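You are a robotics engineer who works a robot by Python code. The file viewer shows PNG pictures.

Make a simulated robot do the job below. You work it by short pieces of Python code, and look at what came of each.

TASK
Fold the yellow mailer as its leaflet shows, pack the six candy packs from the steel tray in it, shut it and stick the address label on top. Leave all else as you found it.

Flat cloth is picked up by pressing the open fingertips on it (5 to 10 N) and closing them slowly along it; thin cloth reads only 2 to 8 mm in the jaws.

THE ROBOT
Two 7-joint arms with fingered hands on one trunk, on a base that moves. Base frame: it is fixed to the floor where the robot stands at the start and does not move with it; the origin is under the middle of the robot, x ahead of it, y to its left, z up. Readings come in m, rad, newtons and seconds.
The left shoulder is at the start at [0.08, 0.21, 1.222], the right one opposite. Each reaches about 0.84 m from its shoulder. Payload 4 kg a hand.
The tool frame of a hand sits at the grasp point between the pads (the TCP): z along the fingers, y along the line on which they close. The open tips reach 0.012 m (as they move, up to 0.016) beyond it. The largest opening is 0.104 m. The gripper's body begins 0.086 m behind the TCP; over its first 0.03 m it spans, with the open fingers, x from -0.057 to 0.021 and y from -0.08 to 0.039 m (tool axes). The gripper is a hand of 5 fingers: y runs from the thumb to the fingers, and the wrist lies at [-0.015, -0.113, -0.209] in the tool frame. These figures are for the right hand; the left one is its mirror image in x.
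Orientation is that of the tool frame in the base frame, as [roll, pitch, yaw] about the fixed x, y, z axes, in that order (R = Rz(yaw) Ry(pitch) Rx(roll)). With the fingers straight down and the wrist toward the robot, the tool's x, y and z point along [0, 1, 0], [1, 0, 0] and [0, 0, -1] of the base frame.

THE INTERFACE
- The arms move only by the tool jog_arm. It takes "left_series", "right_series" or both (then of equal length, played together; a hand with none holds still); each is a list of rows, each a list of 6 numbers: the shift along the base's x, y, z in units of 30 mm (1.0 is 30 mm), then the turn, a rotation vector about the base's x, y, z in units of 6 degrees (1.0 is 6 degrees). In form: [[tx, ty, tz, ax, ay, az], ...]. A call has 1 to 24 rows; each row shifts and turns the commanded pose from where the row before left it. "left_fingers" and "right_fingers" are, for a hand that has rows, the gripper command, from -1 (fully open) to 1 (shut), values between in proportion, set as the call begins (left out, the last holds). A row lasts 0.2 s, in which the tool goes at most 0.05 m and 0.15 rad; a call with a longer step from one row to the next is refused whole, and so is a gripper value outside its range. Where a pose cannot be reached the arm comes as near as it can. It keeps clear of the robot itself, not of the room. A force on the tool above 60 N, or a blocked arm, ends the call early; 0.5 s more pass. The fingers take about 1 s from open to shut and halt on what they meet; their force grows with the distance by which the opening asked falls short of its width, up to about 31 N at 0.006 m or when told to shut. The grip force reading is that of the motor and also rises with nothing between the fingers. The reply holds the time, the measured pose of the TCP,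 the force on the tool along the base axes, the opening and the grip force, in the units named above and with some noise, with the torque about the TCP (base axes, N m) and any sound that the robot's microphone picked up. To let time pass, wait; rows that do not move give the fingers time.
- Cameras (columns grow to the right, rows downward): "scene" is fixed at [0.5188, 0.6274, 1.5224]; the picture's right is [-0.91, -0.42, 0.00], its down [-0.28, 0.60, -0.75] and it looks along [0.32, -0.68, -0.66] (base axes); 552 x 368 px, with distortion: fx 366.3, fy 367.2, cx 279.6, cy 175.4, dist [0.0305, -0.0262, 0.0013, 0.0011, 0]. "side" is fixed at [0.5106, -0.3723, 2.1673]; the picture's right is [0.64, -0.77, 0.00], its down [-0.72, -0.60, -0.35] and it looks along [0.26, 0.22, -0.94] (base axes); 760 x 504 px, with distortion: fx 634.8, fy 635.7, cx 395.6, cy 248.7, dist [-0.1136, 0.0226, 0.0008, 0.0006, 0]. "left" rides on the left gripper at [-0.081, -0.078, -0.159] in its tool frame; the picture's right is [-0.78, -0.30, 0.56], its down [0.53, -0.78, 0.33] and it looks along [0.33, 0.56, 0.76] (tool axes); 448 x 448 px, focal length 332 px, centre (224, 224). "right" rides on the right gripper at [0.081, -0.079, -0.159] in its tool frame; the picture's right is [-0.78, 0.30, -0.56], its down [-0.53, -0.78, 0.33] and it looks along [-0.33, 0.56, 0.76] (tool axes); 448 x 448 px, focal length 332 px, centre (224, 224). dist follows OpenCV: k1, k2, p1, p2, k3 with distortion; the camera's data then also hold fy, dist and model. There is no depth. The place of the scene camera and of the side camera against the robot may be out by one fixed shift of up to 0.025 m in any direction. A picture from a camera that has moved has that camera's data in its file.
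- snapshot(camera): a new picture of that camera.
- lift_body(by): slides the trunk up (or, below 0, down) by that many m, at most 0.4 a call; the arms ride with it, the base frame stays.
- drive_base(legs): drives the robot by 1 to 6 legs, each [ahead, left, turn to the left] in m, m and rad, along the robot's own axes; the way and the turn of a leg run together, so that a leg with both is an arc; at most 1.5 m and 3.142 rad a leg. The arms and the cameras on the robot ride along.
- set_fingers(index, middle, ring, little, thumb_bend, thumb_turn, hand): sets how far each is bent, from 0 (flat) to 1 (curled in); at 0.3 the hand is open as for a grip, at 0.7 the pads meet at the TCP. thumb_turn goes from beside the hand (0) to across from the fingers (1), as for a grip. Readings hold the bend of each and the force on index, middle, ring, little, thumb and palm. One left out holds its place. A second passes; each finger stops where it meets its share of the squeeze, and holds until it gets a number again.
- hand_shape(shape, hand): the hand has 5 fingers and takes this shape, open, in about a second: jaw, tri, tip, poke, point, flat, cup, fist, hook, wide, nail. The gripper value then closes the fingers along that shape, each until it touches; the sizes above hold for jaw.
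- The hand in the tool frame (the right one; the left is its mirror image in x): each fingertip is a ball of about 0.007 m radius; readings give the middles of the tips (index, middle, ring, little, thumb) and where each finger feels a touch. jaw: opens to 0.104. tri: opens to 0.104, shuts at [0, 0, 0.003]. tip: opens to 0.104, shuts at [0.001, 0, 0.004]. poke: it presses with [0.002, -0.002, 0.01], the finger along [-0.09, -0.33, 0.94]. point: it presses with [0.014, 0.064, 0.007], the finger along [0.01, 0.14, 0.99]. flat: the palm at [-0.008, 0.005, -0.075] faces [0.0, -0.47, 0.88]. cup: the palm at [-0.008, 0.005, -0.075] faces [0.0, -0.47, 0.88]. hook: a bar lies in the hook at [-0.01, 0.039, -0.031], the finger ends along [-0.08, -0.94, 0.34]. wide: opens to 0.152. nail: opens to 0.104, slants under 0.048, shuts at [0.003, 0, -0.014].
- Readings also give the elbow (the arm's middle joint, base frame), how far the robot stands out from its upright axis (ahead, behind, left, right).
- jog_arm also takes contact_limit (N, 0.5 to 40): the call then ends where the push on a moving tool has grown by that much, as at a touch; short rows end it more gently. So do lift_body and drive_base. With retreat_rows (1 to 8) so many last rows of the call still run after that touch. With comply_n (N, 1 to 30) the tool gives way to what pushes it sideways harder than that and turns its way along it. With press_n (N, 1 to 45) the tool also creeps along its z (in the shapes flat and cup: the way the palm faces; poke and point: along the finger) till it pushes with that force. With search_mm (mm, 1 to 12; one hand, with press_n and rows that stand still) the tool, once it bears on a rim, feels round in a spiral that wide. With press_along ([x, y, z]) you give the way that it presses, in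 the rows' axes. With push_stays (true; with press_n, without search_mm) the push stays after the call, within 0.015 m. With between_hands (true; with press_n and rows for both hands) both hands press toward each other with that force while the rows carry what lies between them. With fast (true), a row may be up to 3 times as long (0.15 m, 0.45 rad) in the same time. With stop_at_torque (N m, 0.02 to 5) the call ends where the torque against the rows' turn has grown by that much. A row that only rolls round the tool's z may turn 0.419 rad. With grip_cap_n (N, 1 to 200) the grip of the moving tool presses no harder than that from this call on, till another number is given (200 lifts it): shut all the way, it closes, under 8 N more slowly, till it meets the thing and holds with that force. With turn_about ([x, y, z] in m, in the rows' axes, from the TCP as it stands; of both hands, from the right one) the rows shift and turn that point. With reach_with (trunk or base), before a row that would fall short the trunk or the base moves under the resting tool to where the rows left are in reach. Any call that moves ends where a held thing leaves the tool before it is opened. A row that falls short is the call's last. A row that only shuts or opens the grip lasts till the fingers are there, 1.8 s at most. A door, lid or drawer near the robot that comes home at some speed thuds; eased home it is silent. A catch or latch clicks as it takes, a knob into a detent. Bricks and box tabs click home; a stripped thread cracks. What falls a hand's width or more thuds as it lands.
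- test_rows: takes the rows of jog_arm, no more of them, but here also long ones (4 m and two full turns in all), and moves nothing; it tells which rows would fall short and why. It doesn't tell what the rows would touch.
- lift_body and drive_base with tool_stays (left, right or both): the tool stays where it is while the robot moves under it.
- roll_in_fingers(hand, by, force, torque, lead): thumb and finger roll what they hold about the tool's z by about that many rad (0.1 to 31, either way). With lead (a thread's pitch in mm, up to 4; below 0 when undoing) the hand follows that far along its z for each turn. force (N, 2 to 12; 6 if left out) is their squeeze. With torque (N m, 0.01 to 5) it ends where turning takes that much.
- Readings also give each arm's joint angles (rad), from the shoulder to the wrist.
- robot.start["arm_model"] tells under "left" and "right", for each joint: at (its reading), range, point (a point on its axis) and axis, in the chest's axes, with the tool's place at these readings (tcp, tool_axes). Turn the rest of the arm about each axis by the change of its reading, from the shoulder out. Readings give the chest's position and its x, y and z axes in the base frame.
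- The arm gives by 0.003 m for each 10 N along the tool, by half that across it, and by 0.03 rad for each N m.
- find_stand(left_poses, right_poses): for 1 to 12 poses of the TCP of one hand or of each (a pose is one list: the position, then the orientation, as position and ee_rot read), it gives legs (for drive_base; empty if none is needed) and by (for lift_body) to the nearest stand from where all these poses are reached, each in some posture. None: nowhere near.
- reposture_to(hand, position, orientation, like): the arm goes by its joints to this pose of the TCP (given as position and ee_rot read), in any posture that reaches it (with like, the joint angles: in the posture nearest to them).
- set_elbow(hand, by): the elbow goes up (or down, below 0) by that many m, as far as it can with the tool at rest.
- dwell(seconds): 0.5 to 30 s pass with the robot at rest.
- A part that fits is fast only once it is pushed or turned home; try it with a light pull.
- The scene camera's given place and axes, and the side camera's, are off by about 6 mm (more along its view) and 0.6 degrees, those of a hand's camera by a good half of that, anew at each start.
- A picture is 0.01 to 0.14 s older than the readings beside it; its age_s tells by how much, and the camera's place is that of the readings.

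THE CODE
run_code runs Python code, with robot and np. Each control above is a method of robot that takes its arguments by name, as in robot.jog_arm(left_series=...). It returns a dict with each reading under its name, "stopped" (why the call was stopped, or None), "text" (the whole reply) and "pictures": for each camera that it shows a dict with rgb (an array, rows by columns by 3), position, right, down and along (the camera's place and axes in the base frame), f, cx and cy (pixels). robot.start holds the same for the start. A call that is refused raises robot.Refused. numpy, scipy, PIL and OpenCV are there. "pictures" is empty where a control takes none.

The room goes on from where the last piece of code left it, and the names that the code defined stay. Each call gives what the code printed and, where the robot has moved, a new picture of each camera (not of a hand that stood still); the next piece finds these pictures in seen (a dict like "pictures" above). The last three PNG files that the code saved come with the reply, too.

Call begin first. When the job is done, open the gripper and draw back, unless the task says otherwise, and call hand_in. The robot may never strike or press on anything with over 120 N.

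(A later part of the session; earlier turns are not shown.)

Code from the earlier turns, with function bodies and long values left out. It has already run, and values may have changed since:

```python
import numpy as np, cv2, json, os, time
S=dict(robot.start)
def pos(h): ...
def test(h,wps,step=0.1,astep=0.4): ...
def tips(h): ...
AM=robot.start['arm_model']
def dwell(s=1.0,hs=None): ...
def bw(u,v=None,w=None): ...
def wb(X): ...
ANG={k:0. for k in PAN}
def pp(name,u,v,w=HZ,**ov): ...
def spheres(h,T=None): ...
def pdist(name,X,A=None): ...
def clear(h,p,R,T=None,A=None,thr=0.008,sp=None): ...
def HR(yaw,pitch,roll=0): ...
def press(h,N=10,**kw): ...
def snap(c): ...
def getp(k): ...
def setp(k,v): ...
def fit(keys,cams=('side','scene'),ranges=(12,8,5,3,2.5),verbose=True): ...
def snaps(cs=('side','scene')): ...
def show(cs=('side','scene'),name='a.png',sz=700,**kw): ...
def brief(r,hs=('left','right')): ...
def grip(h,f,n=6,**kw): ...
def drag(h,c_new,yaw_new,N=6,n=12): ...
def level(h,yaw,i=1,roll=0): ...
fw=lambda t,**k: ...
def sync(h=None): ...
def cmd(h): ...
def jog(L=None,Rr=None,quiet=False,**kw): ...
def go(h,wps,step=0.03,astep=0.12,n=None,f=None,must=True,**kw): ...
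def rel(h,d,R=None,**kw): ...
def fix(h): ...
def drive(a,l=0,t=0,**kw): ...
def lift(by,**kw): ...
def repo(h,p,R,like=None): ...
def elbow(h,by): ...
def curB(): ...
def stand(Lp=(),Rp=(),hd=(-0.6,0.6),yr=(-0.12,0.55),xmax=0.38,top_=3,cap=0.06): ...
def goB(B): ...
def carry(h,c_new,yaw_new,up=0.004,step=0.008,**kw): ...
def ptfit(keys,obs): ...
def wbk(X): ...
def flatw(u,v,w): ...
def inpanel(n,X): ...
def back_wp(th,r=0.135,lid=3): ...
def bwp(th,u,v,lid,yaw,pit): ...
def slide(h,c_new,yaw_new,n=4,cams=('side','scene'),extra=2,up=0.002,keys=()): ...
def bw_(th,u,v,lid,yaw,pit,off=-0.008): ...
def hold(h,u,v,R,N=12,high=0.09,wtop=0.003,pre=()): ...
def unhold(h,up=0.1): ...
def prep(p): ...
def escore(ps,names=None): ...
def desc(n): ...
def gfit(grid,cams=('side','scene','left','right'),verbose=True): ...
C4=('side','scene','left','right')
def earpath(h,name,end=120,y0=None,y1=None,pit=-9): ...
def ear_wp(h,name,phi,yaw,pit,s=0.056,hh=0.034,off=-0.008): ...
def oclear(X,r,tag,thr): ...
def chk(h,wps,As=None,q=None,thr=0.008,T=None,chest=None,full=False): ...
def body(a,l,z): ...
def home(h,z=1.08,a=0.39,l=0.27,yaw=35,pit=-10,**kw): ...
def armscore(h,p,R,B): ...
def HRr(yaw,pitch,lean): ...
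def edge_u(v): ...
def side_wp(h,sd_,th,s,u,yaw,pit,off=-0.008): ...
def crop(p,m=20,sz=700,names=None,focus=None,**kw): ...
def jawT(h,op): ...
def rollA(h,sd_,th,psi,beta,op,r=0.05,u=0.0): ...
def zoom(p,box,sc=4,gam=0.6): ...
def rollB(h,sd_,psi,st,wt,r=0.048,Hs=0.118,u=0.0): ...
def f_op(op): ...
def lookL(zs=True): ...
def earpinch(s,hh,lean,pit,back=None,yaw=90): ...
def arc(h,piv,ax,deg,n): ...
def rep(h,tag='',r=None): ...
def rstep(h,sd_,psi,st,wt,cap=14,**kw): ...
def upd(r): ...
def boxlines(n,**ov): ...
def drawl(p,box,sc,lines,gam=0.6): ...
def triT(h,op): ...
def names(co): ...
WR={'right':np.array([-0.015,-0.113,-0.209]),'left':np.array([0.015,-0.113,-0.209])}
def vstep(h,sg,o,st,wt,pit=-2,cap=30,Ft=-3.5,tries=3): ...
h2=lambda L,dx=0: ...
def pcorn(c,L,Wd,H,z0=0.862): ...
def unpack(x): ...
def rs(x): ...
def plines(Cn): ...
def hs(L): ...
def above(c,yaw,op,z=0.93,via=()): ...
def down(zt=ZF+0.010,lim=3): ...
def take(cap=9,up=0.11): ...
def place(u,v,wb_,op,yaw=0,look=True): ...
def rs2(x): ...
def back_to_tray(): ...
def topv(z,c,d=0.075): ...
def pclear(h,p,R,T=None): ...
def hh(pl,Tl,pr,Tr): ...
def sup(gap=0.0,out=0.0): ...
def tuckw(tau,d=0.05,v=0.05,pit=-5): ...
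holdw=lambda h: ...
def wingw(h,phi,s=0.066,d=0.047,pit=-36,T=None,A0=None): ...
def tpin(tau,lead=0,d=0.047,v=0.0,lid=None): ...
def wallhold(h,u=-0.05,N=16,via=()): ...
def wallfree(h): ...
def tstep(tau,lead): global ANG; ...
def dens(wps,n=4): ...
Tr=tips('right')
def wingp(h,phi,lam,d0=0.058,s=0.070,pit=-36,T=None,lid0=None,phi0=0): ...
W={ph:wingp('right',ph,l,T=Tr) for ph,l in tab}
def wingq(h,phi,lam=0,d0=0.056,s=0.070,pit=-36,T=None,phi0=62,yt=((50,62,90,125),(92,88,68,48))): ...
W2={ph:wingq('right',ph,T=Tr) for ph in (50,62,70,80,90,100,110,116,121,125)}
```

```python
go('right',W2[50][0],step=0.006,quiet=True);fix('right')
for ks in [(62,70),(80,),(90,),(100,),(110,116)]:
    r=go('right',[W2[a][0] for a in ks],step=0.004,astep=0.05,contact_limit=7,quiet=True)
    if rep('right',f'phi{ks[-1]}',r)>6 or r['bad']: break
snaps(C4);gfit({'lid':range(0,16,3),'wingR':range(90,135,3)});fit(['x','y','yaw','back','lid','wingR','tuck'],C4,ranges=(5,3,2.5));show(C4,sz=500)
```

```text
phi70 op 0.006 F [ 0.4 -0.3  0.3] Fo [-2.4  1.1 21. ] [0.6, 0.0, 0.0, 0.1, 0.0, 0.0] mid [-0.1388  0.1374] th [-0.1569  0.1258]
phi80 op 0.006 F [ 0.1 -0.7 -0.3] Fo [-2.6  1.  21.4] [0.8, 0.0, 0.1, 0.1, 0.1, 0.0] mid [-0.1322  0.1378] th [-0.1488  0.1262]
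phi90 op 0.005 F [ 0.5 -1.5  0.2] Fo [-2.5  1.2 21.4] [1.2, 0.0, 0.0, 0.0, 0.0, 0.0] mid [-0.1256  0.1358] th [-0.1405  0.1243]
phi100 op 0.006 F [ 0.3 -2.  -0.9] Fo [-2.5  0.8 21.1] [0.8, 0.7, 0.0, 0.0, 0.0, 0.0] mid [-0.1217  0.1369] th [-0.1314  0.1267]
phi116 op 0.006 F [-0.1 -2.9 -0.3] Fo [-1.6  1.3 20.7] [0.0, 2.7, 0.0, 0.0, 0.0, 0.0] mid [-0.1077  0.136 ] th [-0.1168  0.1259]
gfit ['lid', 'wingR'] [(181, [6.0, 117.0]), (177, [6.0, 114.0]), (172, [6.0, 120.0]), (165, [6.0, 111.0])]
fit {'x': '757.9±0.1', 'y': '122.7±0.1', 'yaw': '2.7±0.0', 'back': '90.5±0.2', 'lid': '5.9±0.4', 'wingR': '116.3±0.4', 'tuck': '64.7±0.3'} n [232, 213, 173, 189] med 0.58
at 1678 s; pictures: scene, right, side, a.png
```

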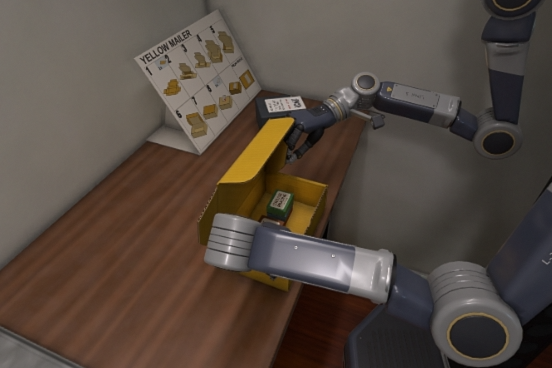

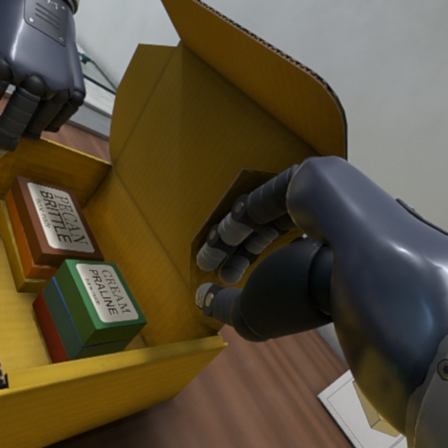

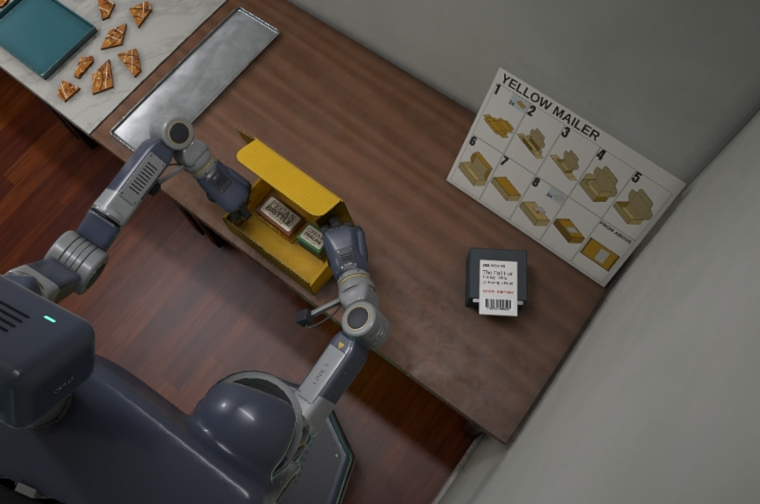

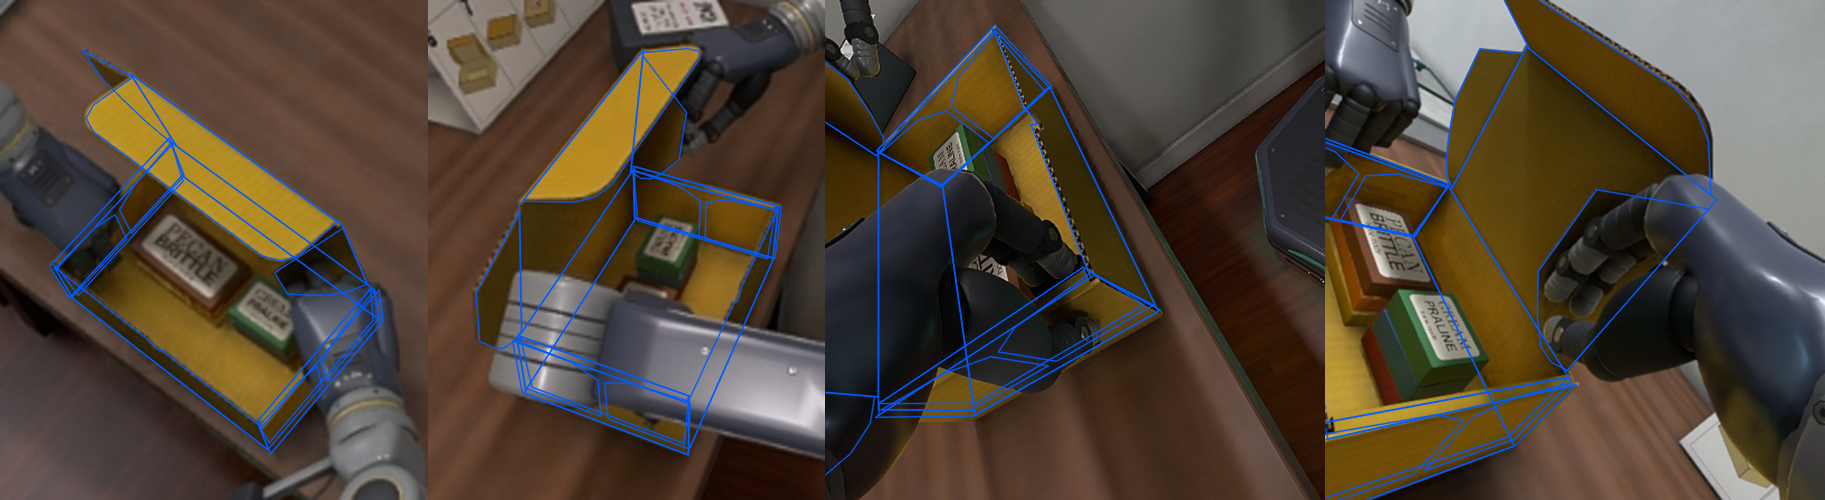

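```python
mid=dens([W2[121][0],W2[125][0]],2)[0]
r=go('right',[W2[121][0],mid],step=0.003,astep=0.05,contact_limit=7,quiet=True);rep('right','123',r)
snaps(C4);fit(['lid','wingR'],C4,ranges=(7,5,3,2.5))
go('right',[W2[a][0] for a in (116,110,100,90,80,70)],step=0.005,astep=0.06,quiet=True);dwell(1.0);rep('right','off')
snaps(C4);gfit({'lid':range(0,16,3),'wingR':range(70,105,3)});fit(['x','y','yaw','back','lid','wingR','tuck'],C4,ranges=(5,3,2.5));show(C4,sz=500)
```

```text
123 op 0.006 F [-0.6 -2.6 -0.4] Fo [-1.4  1.  20.6] [0.1, 2.4, 0.0, 0.0, 0.0, 0.0] mid [-0.1026  0.1363] th [-0.1109  0.125 ]
fit {'lid': '4.7±0.0', 'wingR': '122.7±0.4'} n [229, 215, 171, 179] med 0.6
off op 0.005 F [-0.1  0.1 -0.2] Fo [-2.   0.6 21.4] [0.1, 0.0, 0.1, 0.1, 0.0, 0.0] mid [-0.1404  0.1376] th [-0.1576  0.1273]
gfit ['lid', 'wingR'] [(178, [3.0, 88.0]), (176, [3.0, 85.0]), (175, [3.0, 91.0]), (174, [3.0, 82.0])]
fit {'x': '758.3±0.1', 'y': '122.8±0.1', 'yaw': '2.6±0.0', 'back': '90.5±0.2', 'lid': '4.2±0.4', 'wingR': '85.9±0.5', 'tuck': '63.6±0.3'} n [270, 234, 179, 273] med 0.82
at 1684 s; pictures: scene, right, side, a.png
```

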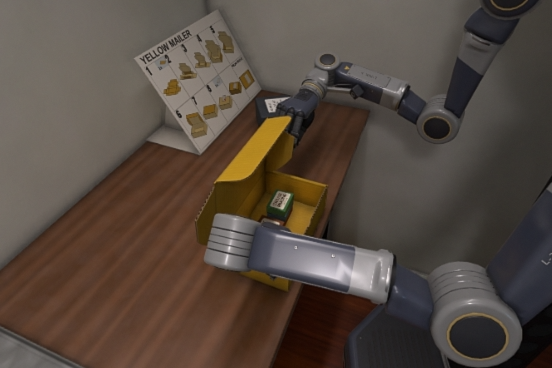

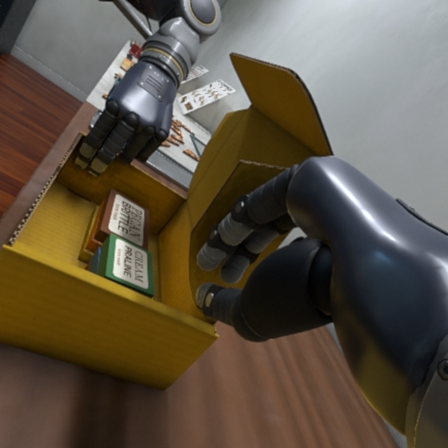

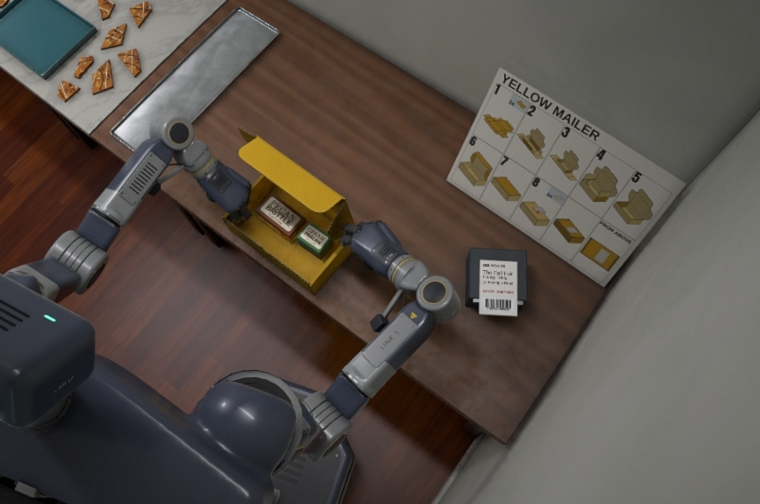

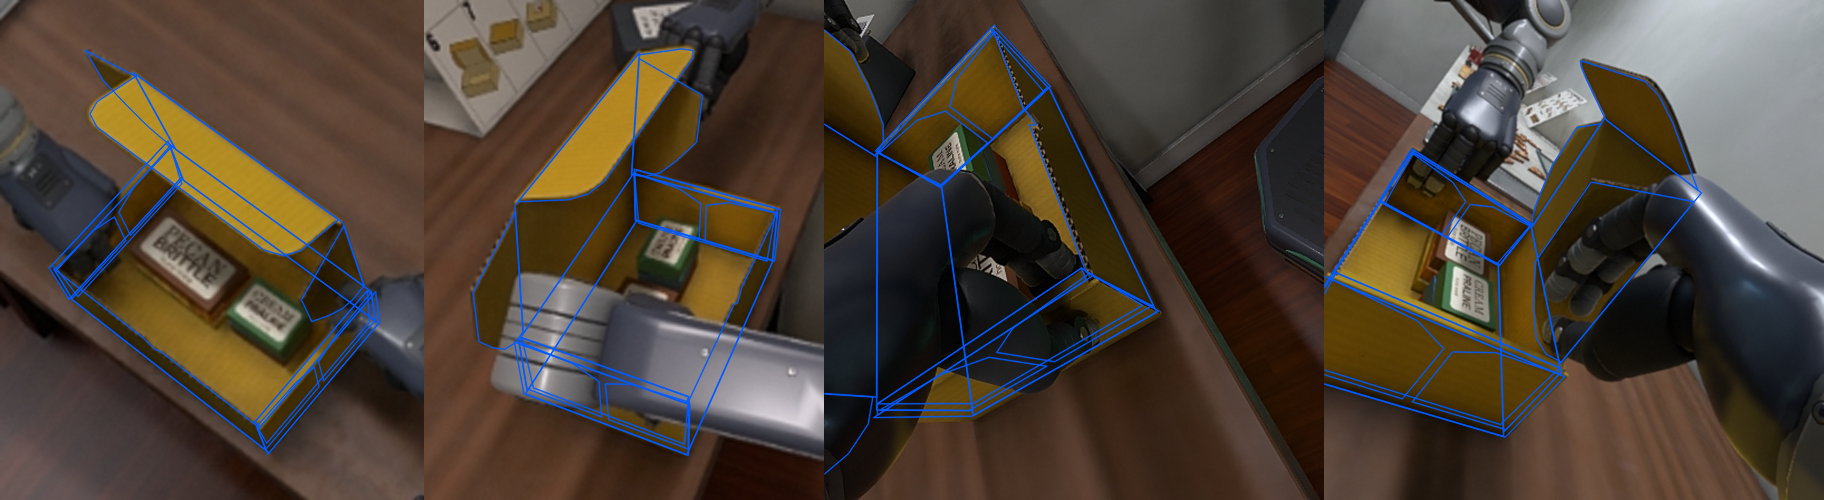

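```python
W3={ph:wingq('right',ph,T=Tr,phi0=86,d0=0.055) for ph in (78,86,100,110,120,127)}
r=go('right',[W3[a][0] for a in (78,86,100,110,120,127)],step=0.005,astep=0.06,contact_limit=7,quiet=True);rep('right','127',r)
ANG['wingR']=126;snaps(C4);fit(['lid','wingR'],C4,ranges=(5,3,2.5))
go('right',[W3[a][0] for a in (120,110,100,86,78)]+[(bw(0.01,-0.19,0.15),HR(75,-30))],step=0.007,astep=0.07,quiet=True);dwell(1.0)
snaps(C4);gfit({'lid':range(0,16,3),'wingR':range(70,105,3)});fit(['x','y','yaw','back','lid','wingR','tuck'],C4,ranges=(5,3,2.5));show(C4,sz=500)
print(curB(),S['right_joint angles'],S['left_joint angles'])
```

```text
127 op 0.005 F [-0.6 -2.3  0.1] Fo [-1.3  1.1 20.5] [0.0, 2.5, 0.1, 0.0, 0.1, 0.0] mid [-0.0986  0.1417] th [-0.1055  0.1304]
fit {'lid': '0.5±0.1', 'wingR': '127.0±0.7'} n [246, 202, 174, 183] med 0.76
gfit ['lid', 'wingR'] [(177, [0.0, 94.0]), (172, [0.0, 91.0]), (172, [0.0, 97.0]), (164, [0.0, 88.0])]
fit {'x': '758.2±0.1', 'y': '122.6±0.1', 'yaw': '2.5±0.0', 'back': '88.7±0.2', 'lid': '3.5±0.4', 'wingR': '94.3±0.6', 'tuck': '65.0±0.3'} n [323, 229, 181, 282] med 0.65
[ 0.2899 -0.0398  0.381   1.3416] [0.618, 0.147, -0.047, 1.676, -1.962, 1.641, 1.815] [0.337, 0.675, -0.649, 1.018, 1.033, -1.655, -1.674]
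at 1693 s; pictures: scene, right, side, a.png
```

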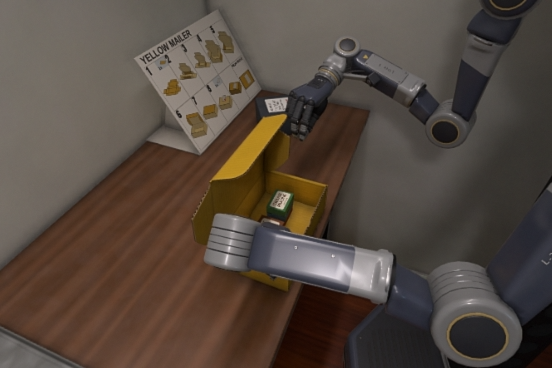

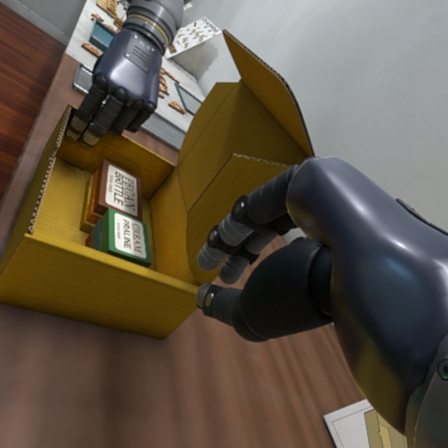

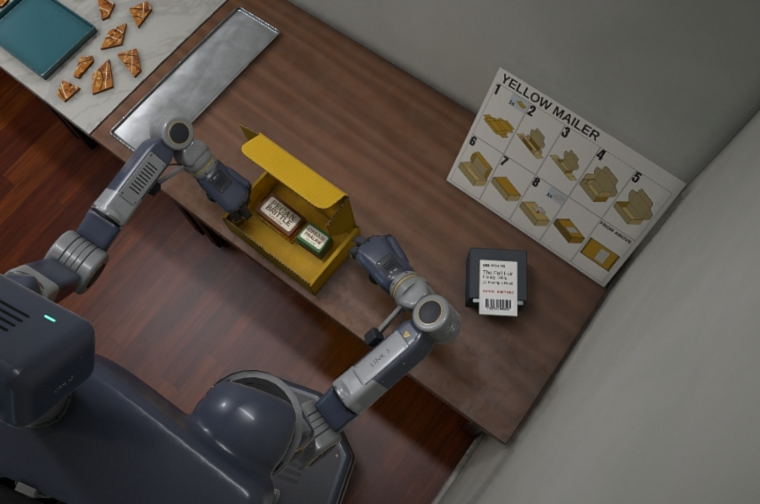

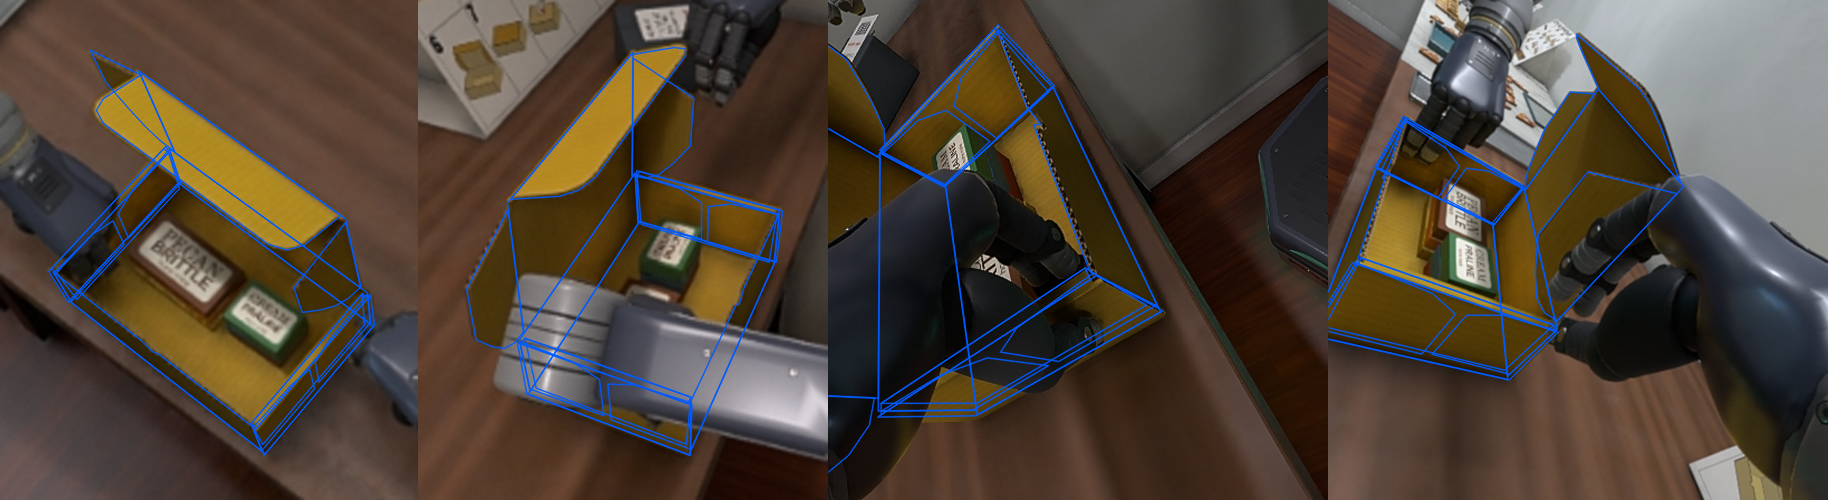

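```python
wallfree('left')
Tl=triT('left',0.0058)
tabL=[(-14,0),(0,0),(8,5),(16,9),(25,10),(35,9),(45,7),(55,4),(65,2),(75,0)]
WL={ph:wingp('left',ph,l,T=Tl) for ph,l in tabL}
WL2={ph:wingq('left',ph,T=Tl,phi0=40,yt=((30,62,90,125),(95,86,66,45))) for ph in (40,62,90,125)}
B=stand([WL[-14][0],WL[25][0],WL2[90][0],WL2[125][0]],[holdw('right')],hd=(-0.6,0.3),yr=(0.0,0.45),xmax=0.30,top_=5)
```

```text
[ 0.3   0.32 -0.3   1.36] m=0.036 ['0.04/105', '0.05/105', '0.07/30', '0.07/15', '0.04/135']
[ 0.3   0.32 -0.15  1.31] m=0.035 ['0.03/105', '0.05/90', '0.07/30', '0.07/15', '0.04/135']
[ 0.3   0.32 -0.15  1.26] m=0.035 ['0.03/105', '0.05/90', '0.07/30', '0.07/15', '0.04/135']
[ 0.3   0.32 -0.3   1.31] m=0.035 ['0.04/105', '0.05/90', '0.07/30', '0.07/15', '0.03/135']
[ 0.3   0.28 -0.3   1.36] m=0.034 ['0.03/120', '0.04/105', '0.06/45', '0.07/15', '0.04/135']
[ 0.29 -0.04  0.38  1.34] m=-0.141 ['-0.14/-45', '-0.09/-45', '0.03/90', '0.06/60', '0.06/60']
at 1700 s; pictures: scene, left, side
```

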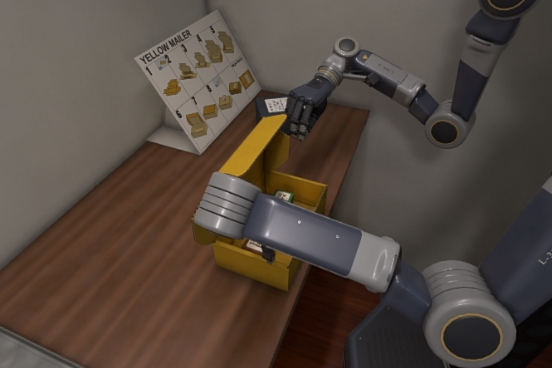

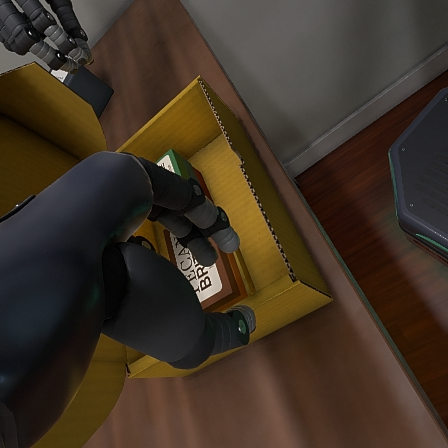

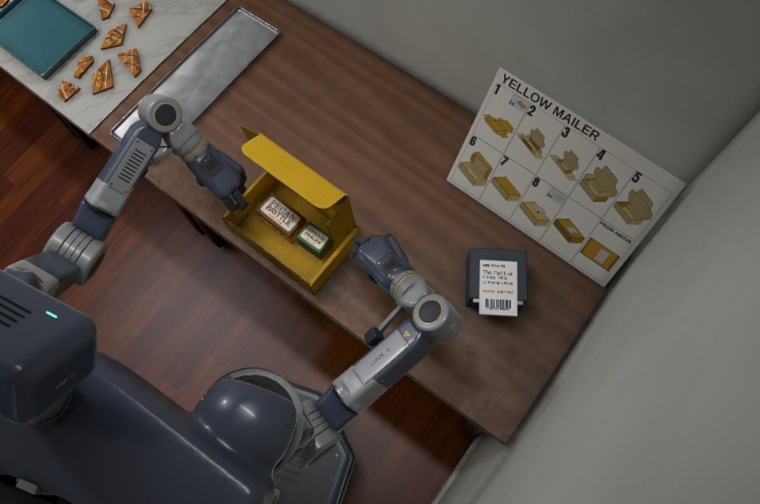

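```python
print(AM['right']['range'],AM['left']['range'])
go('left',[(bw(-0.07,0.16,0.19),HR(-75,-5))],quiet=True)
go('right',[(bw(-0.06,-0.21,0.2),HR(60,-25))],quiet=True)
home('left',z=1.1,a=0.37);home('right',z=1.1,a=0.37)
print(S['left_joint angles'],S['right_joint angles'],S['left_elbow'],S['right_elbow'],pos('left'),pos('right'))
```

```text
[[-1.8675, 1.8675], [-1.15192, 2.16421], [-2.56563, 2.56563], [0.03491, 2.56563], [-2.86234, 2.86234], [-2.00713, 2.00713], [-3.00197, 3.00197]] [[-1.8675, 1.8675], [-1.15192, 2.16421], [-2.56563, 2.56563], [0.03491, 2.56563], [-2.86234, 2.86234], [-2.00713, 2.00713], [-3.00197, 3.00197]]
[0.956, 0.222, -0.229, 2.173, 0.93, -1.943, -0.771] [0.691, 0.251, 0.042, 2.187, -2.25, 2.002, 2.374] [0.2946, 0.2298, 1.0457] [0.5002, -0.2204, 1.0446] [0.5321 0.3474 1.0891] [ 0.7347 -0.1525  1.1003]
at 1707 s; pictures: scene, right, left, side
```

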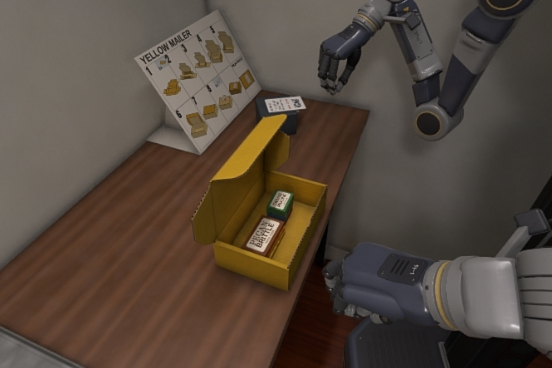

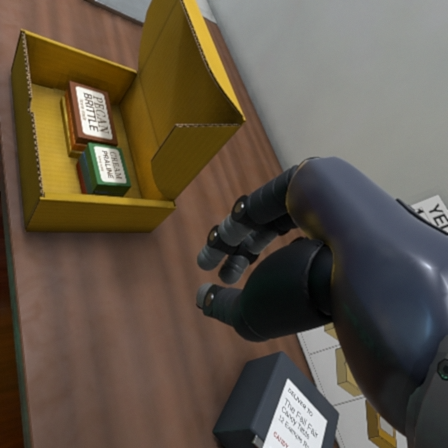

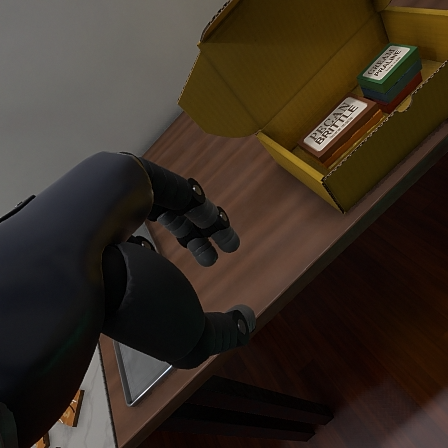

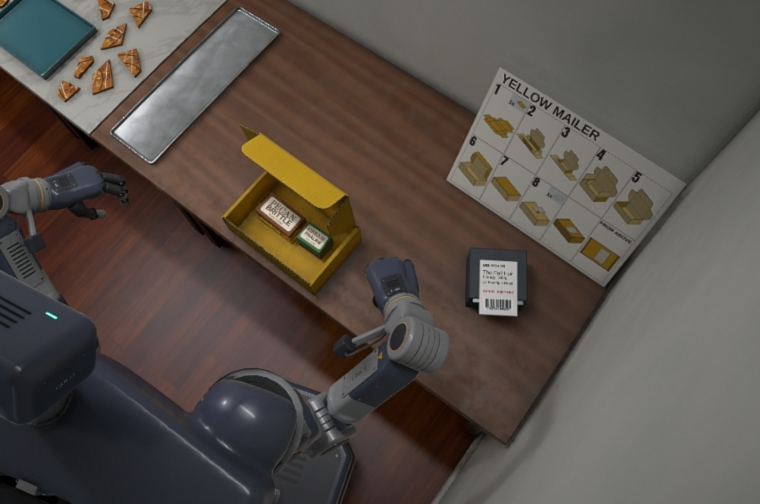

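```python
goB([0.17,0.0,0.1,1.34]);goB([0.19,0.25,-0.294,1.34]);goB([0.285,0.25,-0.294,1.34])
print(S['stands out'],pos('left'),pos('right'))
snaps(C4);fit(['x','y','yaw','back','lid','wingR','wingL','tuck'],C4,ranges=(5,3,2.5));show(C4,sz=500)
Rh=HR(90,0)
test('right',[(bw(-0.08,-0.16,0.19),HR(70,-5)),(bw(-0.05,-0.1195,0.115),Rh),(bw(-0.05,-0.1195,0.052),Rh)]);
```

```text
t=1709.4 L p=[0.5128 0.3043 1.09  ] F=[ 0.6 -0.9 -0.6] w=0.0322 ff=[0.1, 0.1, 0.0, 0.1, 0.1, 0.0] | R p=[ 0.565  -0.2316  1.1012] F=[ 0.3  0.5 -0.4] w=0.0052 ff=[0.1, 0.1, 0.0, 0.0, 0.1, 0.0] 
stand [0.1727 0.0009 0.095  1.3403]
t=1712.2 L p=[0.6171 0.4018 1.0892] F=[ 0.7 -0.5 -0.9] w=0.0322 ff=[0.0, 0.1, 0.0, 0.0, 0.0, 0.0] | R p=[ 0.4645 -0.1166  1.1015] F=[-0.7 -0.9  0.6] w=0.0052 ff=[0.1, 0.0, 0.0, 0.0, 0.0, 0.0] 
stand [ 0.1876  0.246  -0.295   1.341 ]
t=1714.0 L p=[0.717  0.4059 1.0895] F=[-0.5 -0.6 -0.7] w=0.0322 ff=[0.0, 0.0, 0.0, 0.1, 0.0, 0.0] | R p=[ 0.5631 -0.1122  1.1014] F=[ 1.1 -0.8  0. ] w=0.0052 ff=[0.1, 0.1, 0.1, 0.0, 0.0, 0.1] 
stand [ 0.2874  0.2497 -0.298   1.3421]
[0.422, 0.27, 0.426, 0.42] [0.717  0.4059 1.0895] [ 0.5631 -0.1122  1.1014]
fit {'x': '758.1±0.1', 'y': '122.3±0.1', 'yaw': '2.7±0.0', 'back': '89.0±0.2', 'lid': '3.1±0.3', 'wingR': '93.3±0.3', 'wingL': '2.7±0.6', 'tuck': '65.1±0.3'} n [357, 299, 353, 246] med 0.74
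every row is in reach
right fingertips at the last pose, as now bent (base frame): [[0.703, 0.011, 0.908], [0.721, 0.012, 0.908], [0.738, -0.004, 0.967], [0.75, -0.006, 0.974], [0.713, -0.009, 0.909]]
at 1714 s; pictures: scene, right, left, side, a.png
```

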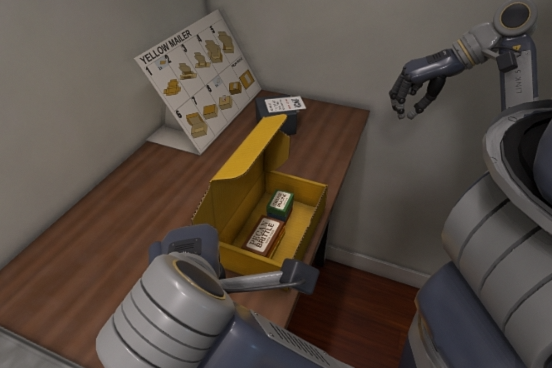

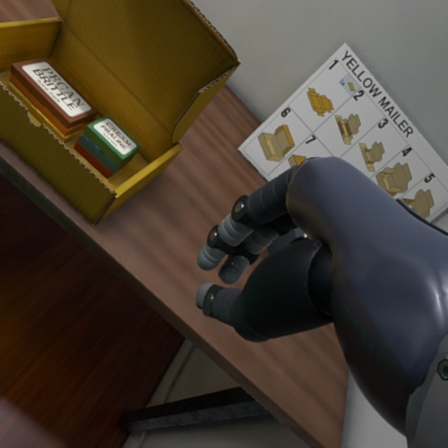

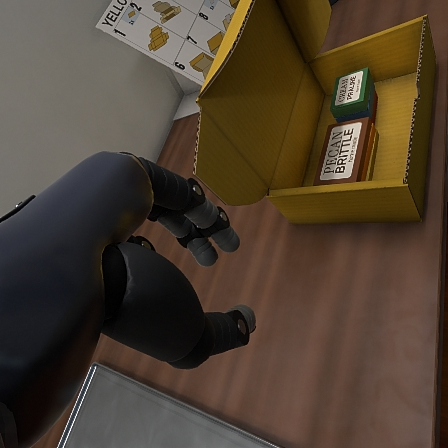

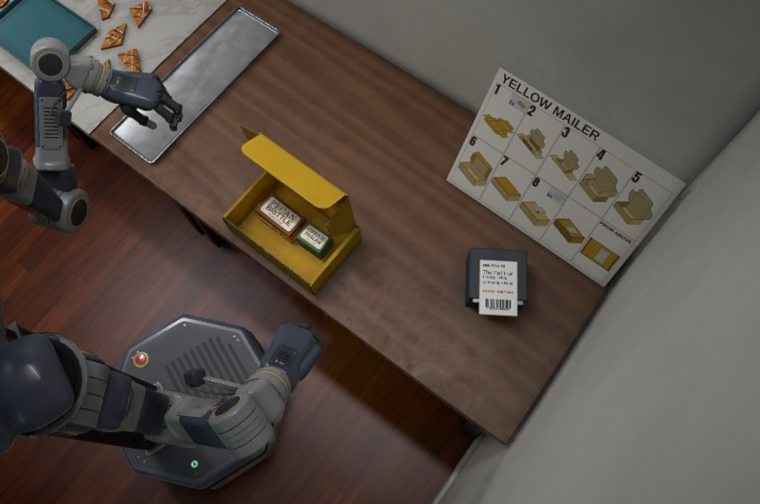

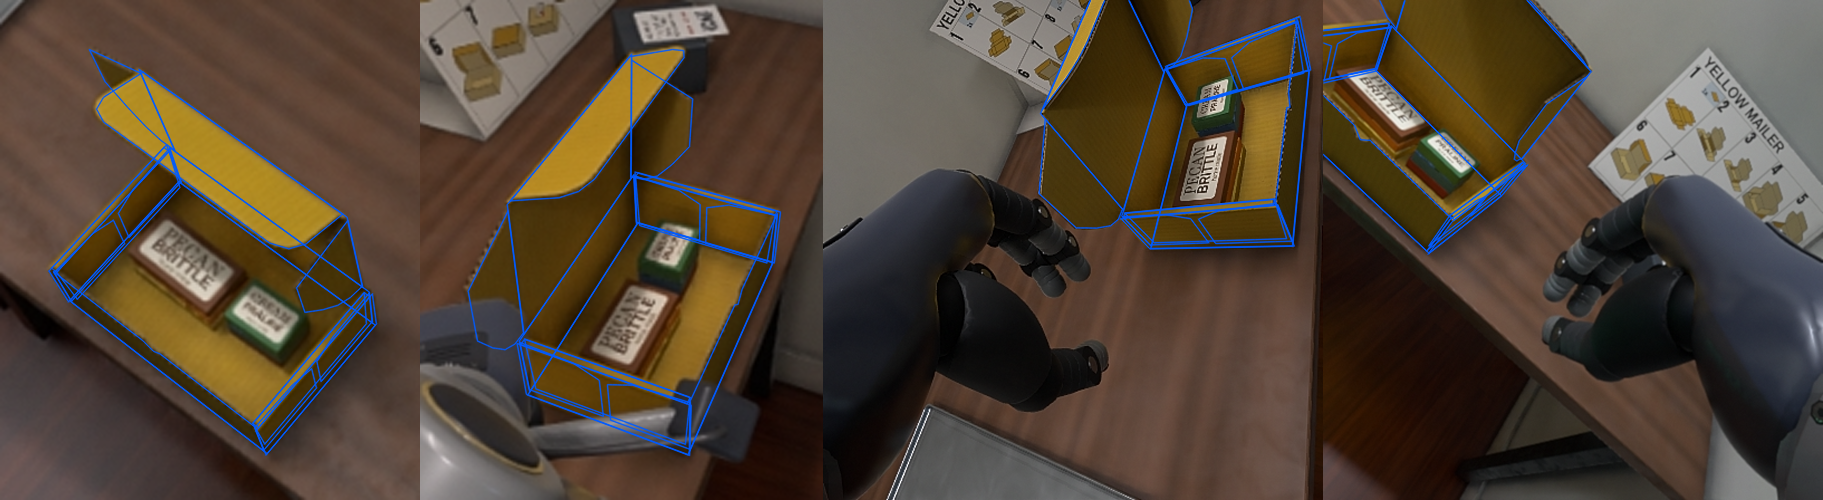

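```python
for roll in (-20,-10,0,10,20):
  for lid in (3,16):
    print(roll,lid,clear('right',bw(-0.05,-0.1195,0.052),HR(90,0,roll),T=triT('right',0.008),A={**ANG,'lid':lid},thr=0.02), np.round(wb(bw(-0.05,-0.1195,0.052)+HR(90,0,roll)@WR['right']),3))
appL=[(bw(0.03,0.25,0.19),HR(-75,-25)),(bw(0.12,0.21,0.158),HR(-97,-36))]
Tl=triT('left',0.0058)
WL={ph:wingp('left',ph,l,T=Tl) for ph,l in tabL}
chk('left',dens([cmd('left')]+appL+[WL[-14][0]],3),T=Tl,thr=0.015,full=True)
test('left',appL+[WL[k][0] for k in (-14,16,45)]+[WL2[k][0] for k in (62,90,125)]);
```

```text
-20 3 {'front': ('index1', -2), 'feR': ('index3', 2), 'sideR': ('thumb3', 0), 'spR': ('middle2', 8), 'inR': ('index3', -1)} [-0.107 -0.232  0.254]
-20 16 {'front': ('index1', -2), 'feR': ('index3', 2), 'sideR': ('thumb3', 0), 'spR': ('middle2', 8), 'inR': ('index3', -1), 'wingR': ('palm', 15)} [-0.107 -0.232  0.254]
-10 3 {'front': ('index2', 3), 'feR': ('middle3', 2), 'sideR': ('thumb3', 0), 'spR': ('middle2', 8), 'inR': ('middle3', -1), 'wingR': ('palm', 20)} [-0.072 -0.232  0.26 ]
-10 16 {'front': ('index2', 3), 'feR': ('middle3', 2), 'sideR': ('thumb3', 0), 'spR': ('middle2', 8), 'inR': ('middle3', -1), 'wingR': ('palm', 1)} [-0.072 -0.232  0.26 ]
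0 3 {'front': ('index2', 8), 'feR': ('middle3', 2), 'sideR': ('thumb3', 0), 'spR': ('middle2', 8), 'inR': ('middle3', -1), 'wingR': ('palm', 4)} [-0.035 -0.232  0.261]
0 16 {'front': ('index2', 8), 'feR': ('middle3', 2), 'sideR': ('thumb3', 0), 'spR': ('middle2', 8), 'inR': ('middle3', -1), 'wingR': ('palm', -8)} [-0.035 -0.232  0.261]
10 3 {'front': ('index3', 11), 'feR': ('index3', 2), 'sideR': ('thumb3', 0), 'spR': ('ring2', 6), 'inR': ('middle3', -1), 'wingR': ('palm', -7)} [ 0.001 -0.232  0.255]
10 16 {'front': ('index3', 11), 'feR': ('index3', 2), 'sideR': ('thumb3', 0), 'spR': ('ring2', 6), 'inR': ('middle3', -1), 'wingR': ('palm', -11)} [ 0.001 -0.232  0.255]
20 3 {'front': ('index3', 11), 'feR': ('middle3', 2), 'beR': ('little1', 15), 'sideR': ('thumb3', 0), 'spR': ('little2', -1), 'inR': ('little2', -1), 'wingR': ('palm', -9)} [ 0.036 -0.232  0.243]
20 16 {'front': ('index3', 11), 'feR': ('middle3', 2), 'beR': ('little1', 15), 'sideR': ('thumb3', 0), 'spR': ('little2', -1), 'inR': ('little2', -1), 'wingR': ('palm', -14)} [ 0.036 -0.232  0.243]
0 [0.737 0.395 1.076]  [ 0.9  0.2 -0.2  2.   1.  -1.9 -0.9] {}
1 [0.757 0.384 1.063]  [ 0.9  0.3 -0.2  1.9  1.1 -1.8 -1. ] {}
2 [0.776 0.373 1.05 ]  [ 0.9  0.3 -0.3  1.7  1.2 -1.8 -1.2] {}
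3 [0.807 0.362 1.039]  [ 0.8  0.4 -0.3  1.4  1.3 -1.8 -1.3] {}
4 [0.838 0.35  1.029]  [ 0.8  0.6 -0.3  1.2  1.4 -1.8 -1.5] {}
5 [0.868 0.338 1.018]  [ 0.7  0.8 -0.3  0.8  1.5 -1.8 -1.7] {}
6 [0.866 0.326 1.013]  [ 0.6  0.8 -0.3  0.8  1.5 -1.8 -1.7] {}
7 [0.864 0.313 1.008]  [ 0.6  0.7 -0.3  0.8  1.5 -1.8 -1.7] {}
8 [0.861 0.301 1.002]  [ 0.6  0.7 -0.3  0.8  1.5 -1.7 -1.7] {}
every row is in reach
left fingertips at the last pose, as now bent (base frame): [[0.791, 0.205, 1.01], [0.803, 0.219, 1.01], [0.77, 0.27, 1.04], [0.774, 0.282, 1.045], [0.768, 0.238, 0.983]]
at 1715 s; pictures: scene, side
```

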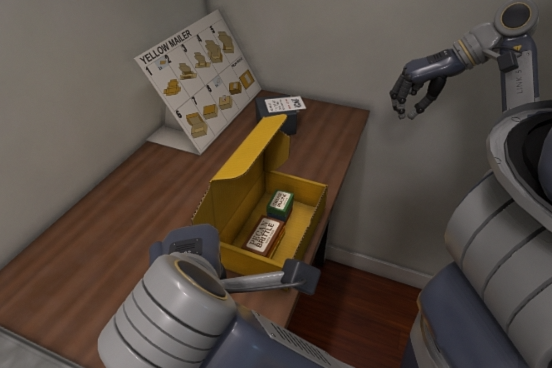

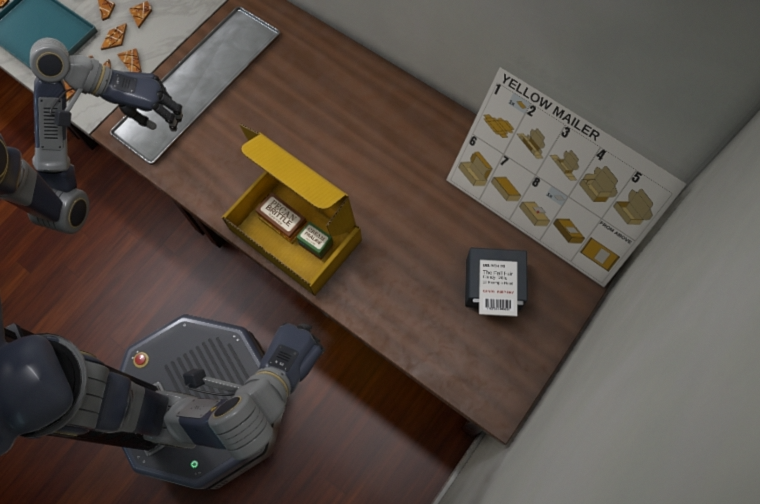

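```python
Rh=HR(90,0,-14);ph=bw(-0.046,-0.1195,0.055)
print(clear('right',ph,Rh,T=triT('right',0.008),A={**ANG,'lid':15},thr=0.02))
wp=[(bw(-0.10,-0.16,0.19),HR(70,-5,-10)),(ph-Rh[:,2]*0.065,Rh)]
chk('right',dens([cmd('right')]+wp+[(ph,Rh)],3),T=triT('right',0.03),thr=0.01)
go('right',wp,f=f_op(0.03),grip_cap_n=30,quiet=True);dwell(0.7);fix('right')
r=go('right',(ph,Rh),step=0.006,contact_limit=3,quiet=True)
if r['bad']: raise Exception('met something')
grip('right',1,n=7,grip_cap_n=30,quiet=True);rep('right','pinch')
press('right',20,press_along=[0,0,-1],quiet=True);rep('right','press')
go('left',appL[:1],f=f_op(0.006),quiet=True)
r=go('left',appL[1:]+[WL[-14][0]],step=0.015,contact_limit=3,quiet=True);print(r['bad']);fix('left');rep('left','behind');print(tips('left'))
snaps(C4);fit(['x','y','yaw','back','lid','wingR','wingL','tuck'],C4,ranges=(5,3,2.5));show(C4,sz=500)
```

```text
{'front': ('index2', 6), 'feR': ('middle3', 2), 'sideR': ('thumb3', 0), 'spR': ('middle2', 7), 'inR': ('index3', -1), 'wingR': ('palm', 4)}
0 [ 0.596 -0.089  1.083]  q4 2.0 q6 2.0 {}
1 [ 0.631 -0.066  1.067]  q4 1.9 q6 2.0 {}
2 [ 0.666 -0.042  1.05 ]  q4 1.7 q6 1.9 {}
3 [ 0.678 -0.028  1.026]  q4 1.6 q6 1.9 {}
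4 [ 0.69  -0.014  1.002]  q4 1.5 q6 1.9 {}
5 [0.702 0.    0.978]  q4 1.4 q6 1.8 {}
6 [0.707 0.    0.957]  q4 1.4 q6 1.7 {}
7 [0.712 0.001 0.936]  q4 1.3 q6 1.7 {'front': 'index2:8'}
8 [0.718 0.001 0.915]  q4 1.2 q6 1.6 {'front': 'index2:6'}
pinch op 0.003 F [-0.8 -1.2  0.2] Fo [-0.1  0.1  0. ] [13.2, 14.4, 0.1, 0.1, 28.5, 0.1] mid [-0.1093  0.0539] th [-0.1278  0.0534]
press op 0.003 F [-3.  -0.  19.4] Fo [ 0.  -0.2 -0.4] [15.9, 16.7, 0.0, 0.0, 33.1, 0.0] mid [-0.1082  0.0518] th [-0.1253  0.0515]
False
behind op 0.007 F [-0.   0.  -0.6] Fo [-3.2 -0.1 20.6] [0.0, 0.1, 0.0, 0.0, 0.1, 0.0] mid [0.1634 0.1455] th [0.1809 0.1335]
[[-0.0089  0.0099  0.0035]
 [ 0.009   0.0098  0.0032]
 [ 0.0253 -0.0072 -0.0556]
 [ 0.0366 -0.0084 -0.0623]
 [ 0.0006 -0.0105  0.0034]]
fit {'x': '759.6±0.1', 'y': '124.0±0.1', 'yaw': '2.7±0.0', 'back': '89.7±0.2', 'lid': '2.3±0.3', 'wingR': '93.7±0.6', 'wingL': '3.3±0.4', 'tuck': '65.4±0.3'} n [298, 364, 303, 175] med 0.77
at 1738 s; pictures: scene, right, left, side, a.png
```

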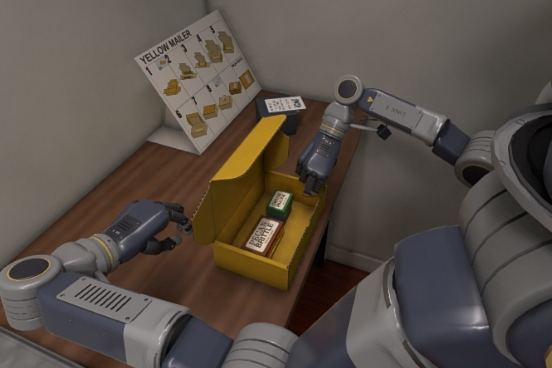

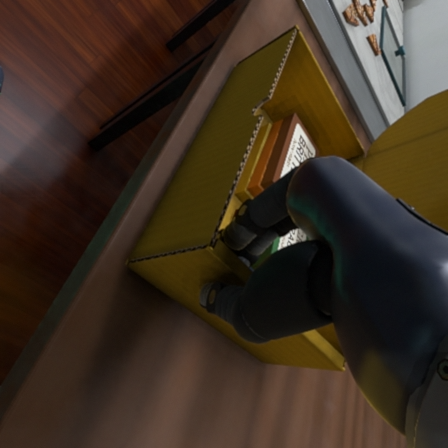

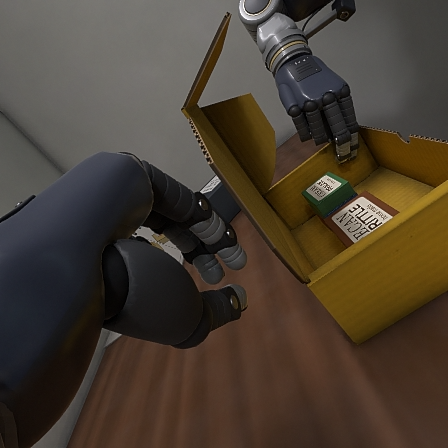

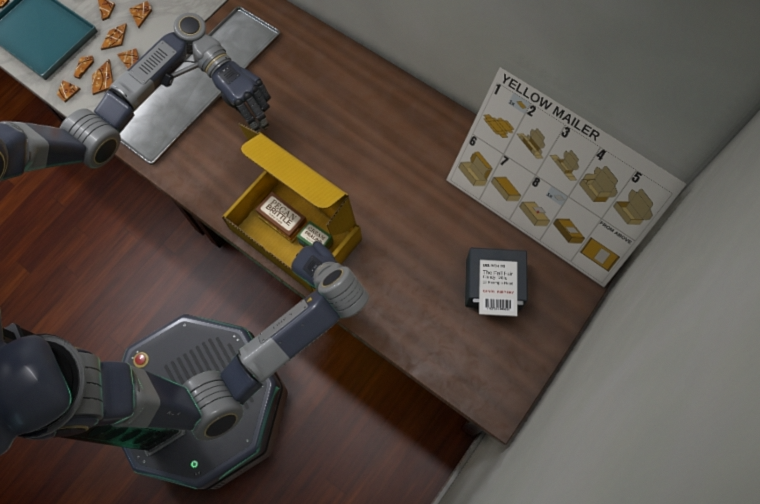

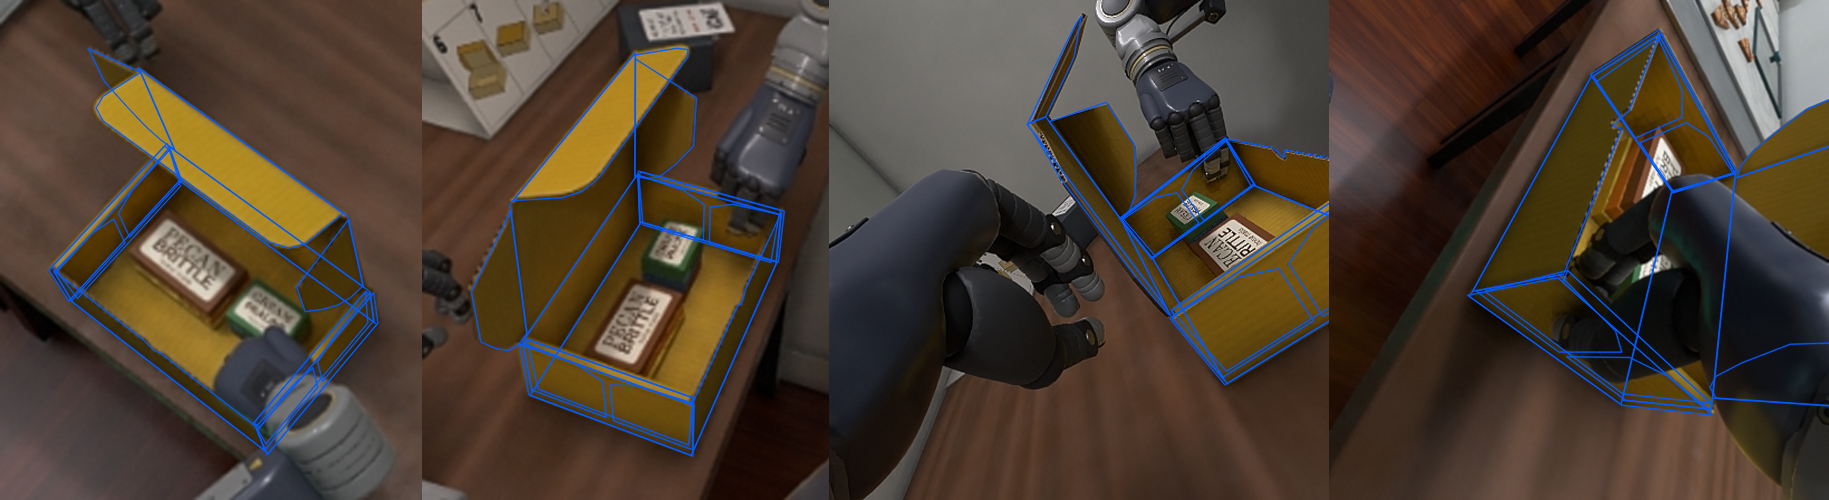

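```python
Tl=tips('left')
tabL=[(-14,0),(0,0),(8,5),(16,9),(25,11),(35,10.5),(45,8.5),(55,6),(65,4),(75,2)]
WL={ph:wingp('left',ph,l,T=Tl) for ph,l in tabL}
go('left',WL[-14][0],quiet=True)
for ks in [(0,8),(16,),(25,),(35,45)]:
    r=go('left',[WL[a][0] for a in ks],step=0.004,astep=0.04,contact_limit=7,quiet=True)
    if rep('left',f'phi{ks[-1]}',r)>5 or r['bad']: break
snaps(C4);gfit({'lid':range(3,28,3),'wingL':range(10,70,4)});fit(['x','y','yaw','back','lid','wingL','tuck'],C4,ranges=(5,3,2.5));show(C4,sz=500)
if ANG['wingL']>35:
  for ks in [(55,),(65,75)]:
    r=go('left',[WL[a][0] for a in ks],step=0.004,astep=0.04,contact_limit=7,quiet=True)
    if rep('left',f'phi{ks[-1]}',r)>5 or r['bad']: break
  snaps(C4);gfit({'lid':range(0,22,3),'wingL':range(50,100,4)});fit(['x','y','yaw','back','lid','wingL','tuck'],C4,ranges=(5,3,2.5));show(C4,'b.png',sz=500)
```

```text
phi8 op 0.006 F [ 0.5  0.4 -0. ] Fo [-3.1 -0.2 19.9] [0.8, 0.1, 0.1, 0.1, 0.0, 0.0] mid [0.1677 0.1446] th [0.185  0.1325]
phi16 op 0.008 F [ 2.1  0.8 -0.2] Fo [-3.8 -0.  19.9] [2.2, 0.0, 0.0, 0.0, 0.1, 0.0] mid [0.1655 0.1415] th [0.1827 0.1294]
phi25 op 0.007 F [ 2.1  1.9 -0.3] Fo [-3.6 -0.6 20.1] [3.0, 0.1, 0.0, 0.0, 0.0, 0.0] mid [0.1643 0.1384] th [0.1813 0.1263]
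phi45 op 0.006 F [1.9 2.9 0.3] Fo [-3.5 -0.2 19.2] [3.5, 0.0, 0.0, 0.0, 0.1, 0.0] mid [0.1561 0.1381] th [0.1726 0.126 ]
gfit ['lid', 'wingL'] [(184, [18.0, 42.0]), (174, [18.0, 38.0]), (167, [15.0, 50.0]), (167, [15.0, 46.0])]
fit {'x': '758.6±0.1', 'y': '124.5±0.1', 'yaw': '3.7±0.0', 'back': '91.3±0.3', 'lid': '13.8±0.4', 'wingL': '40.9±0.4', 'tuck': '65.0±0.5'} n [250, 292, 271, 181] med 0.84
phi55 op 0.008 F [ 2.   3.6 -0.6] Fo [-3.9 -0.8 19.7] [3.3, 0.1, 0.0, 0.1, 0.1, 0.0] mid [0.1495 0.138 ] th [0.1659 0.1259]
phi75 op 0.006 F [ 1.3  2.5 -0.5] Fo [-3.9 -0.6 19.7] [2.3, 0.0, 0.1, 0.1, 0.0, 0.0] mid [0.1347 0.141 ] th [0.1504 0.129 ]
gfit ['lid', 'wingL'] [(207, [6.0, 78.0]), (204, [6.0, 74.0]), (200, [6.0, 70.0]), (194, [6.0, 82.0])]
fit {'x': '758.4±0.1', 'y': '124.8±0.1', 'yaw': '3.9±0.0', 'back': '91.6±0.3', 'lid': '6.1±0.4', 'wingL': '74.3±0.5', 'tuck': '65.3±0.3'} n [262, 309, 288, 181] med 0.83
at 1749 s; pictures: scene, left, side, a.png, b.png
```

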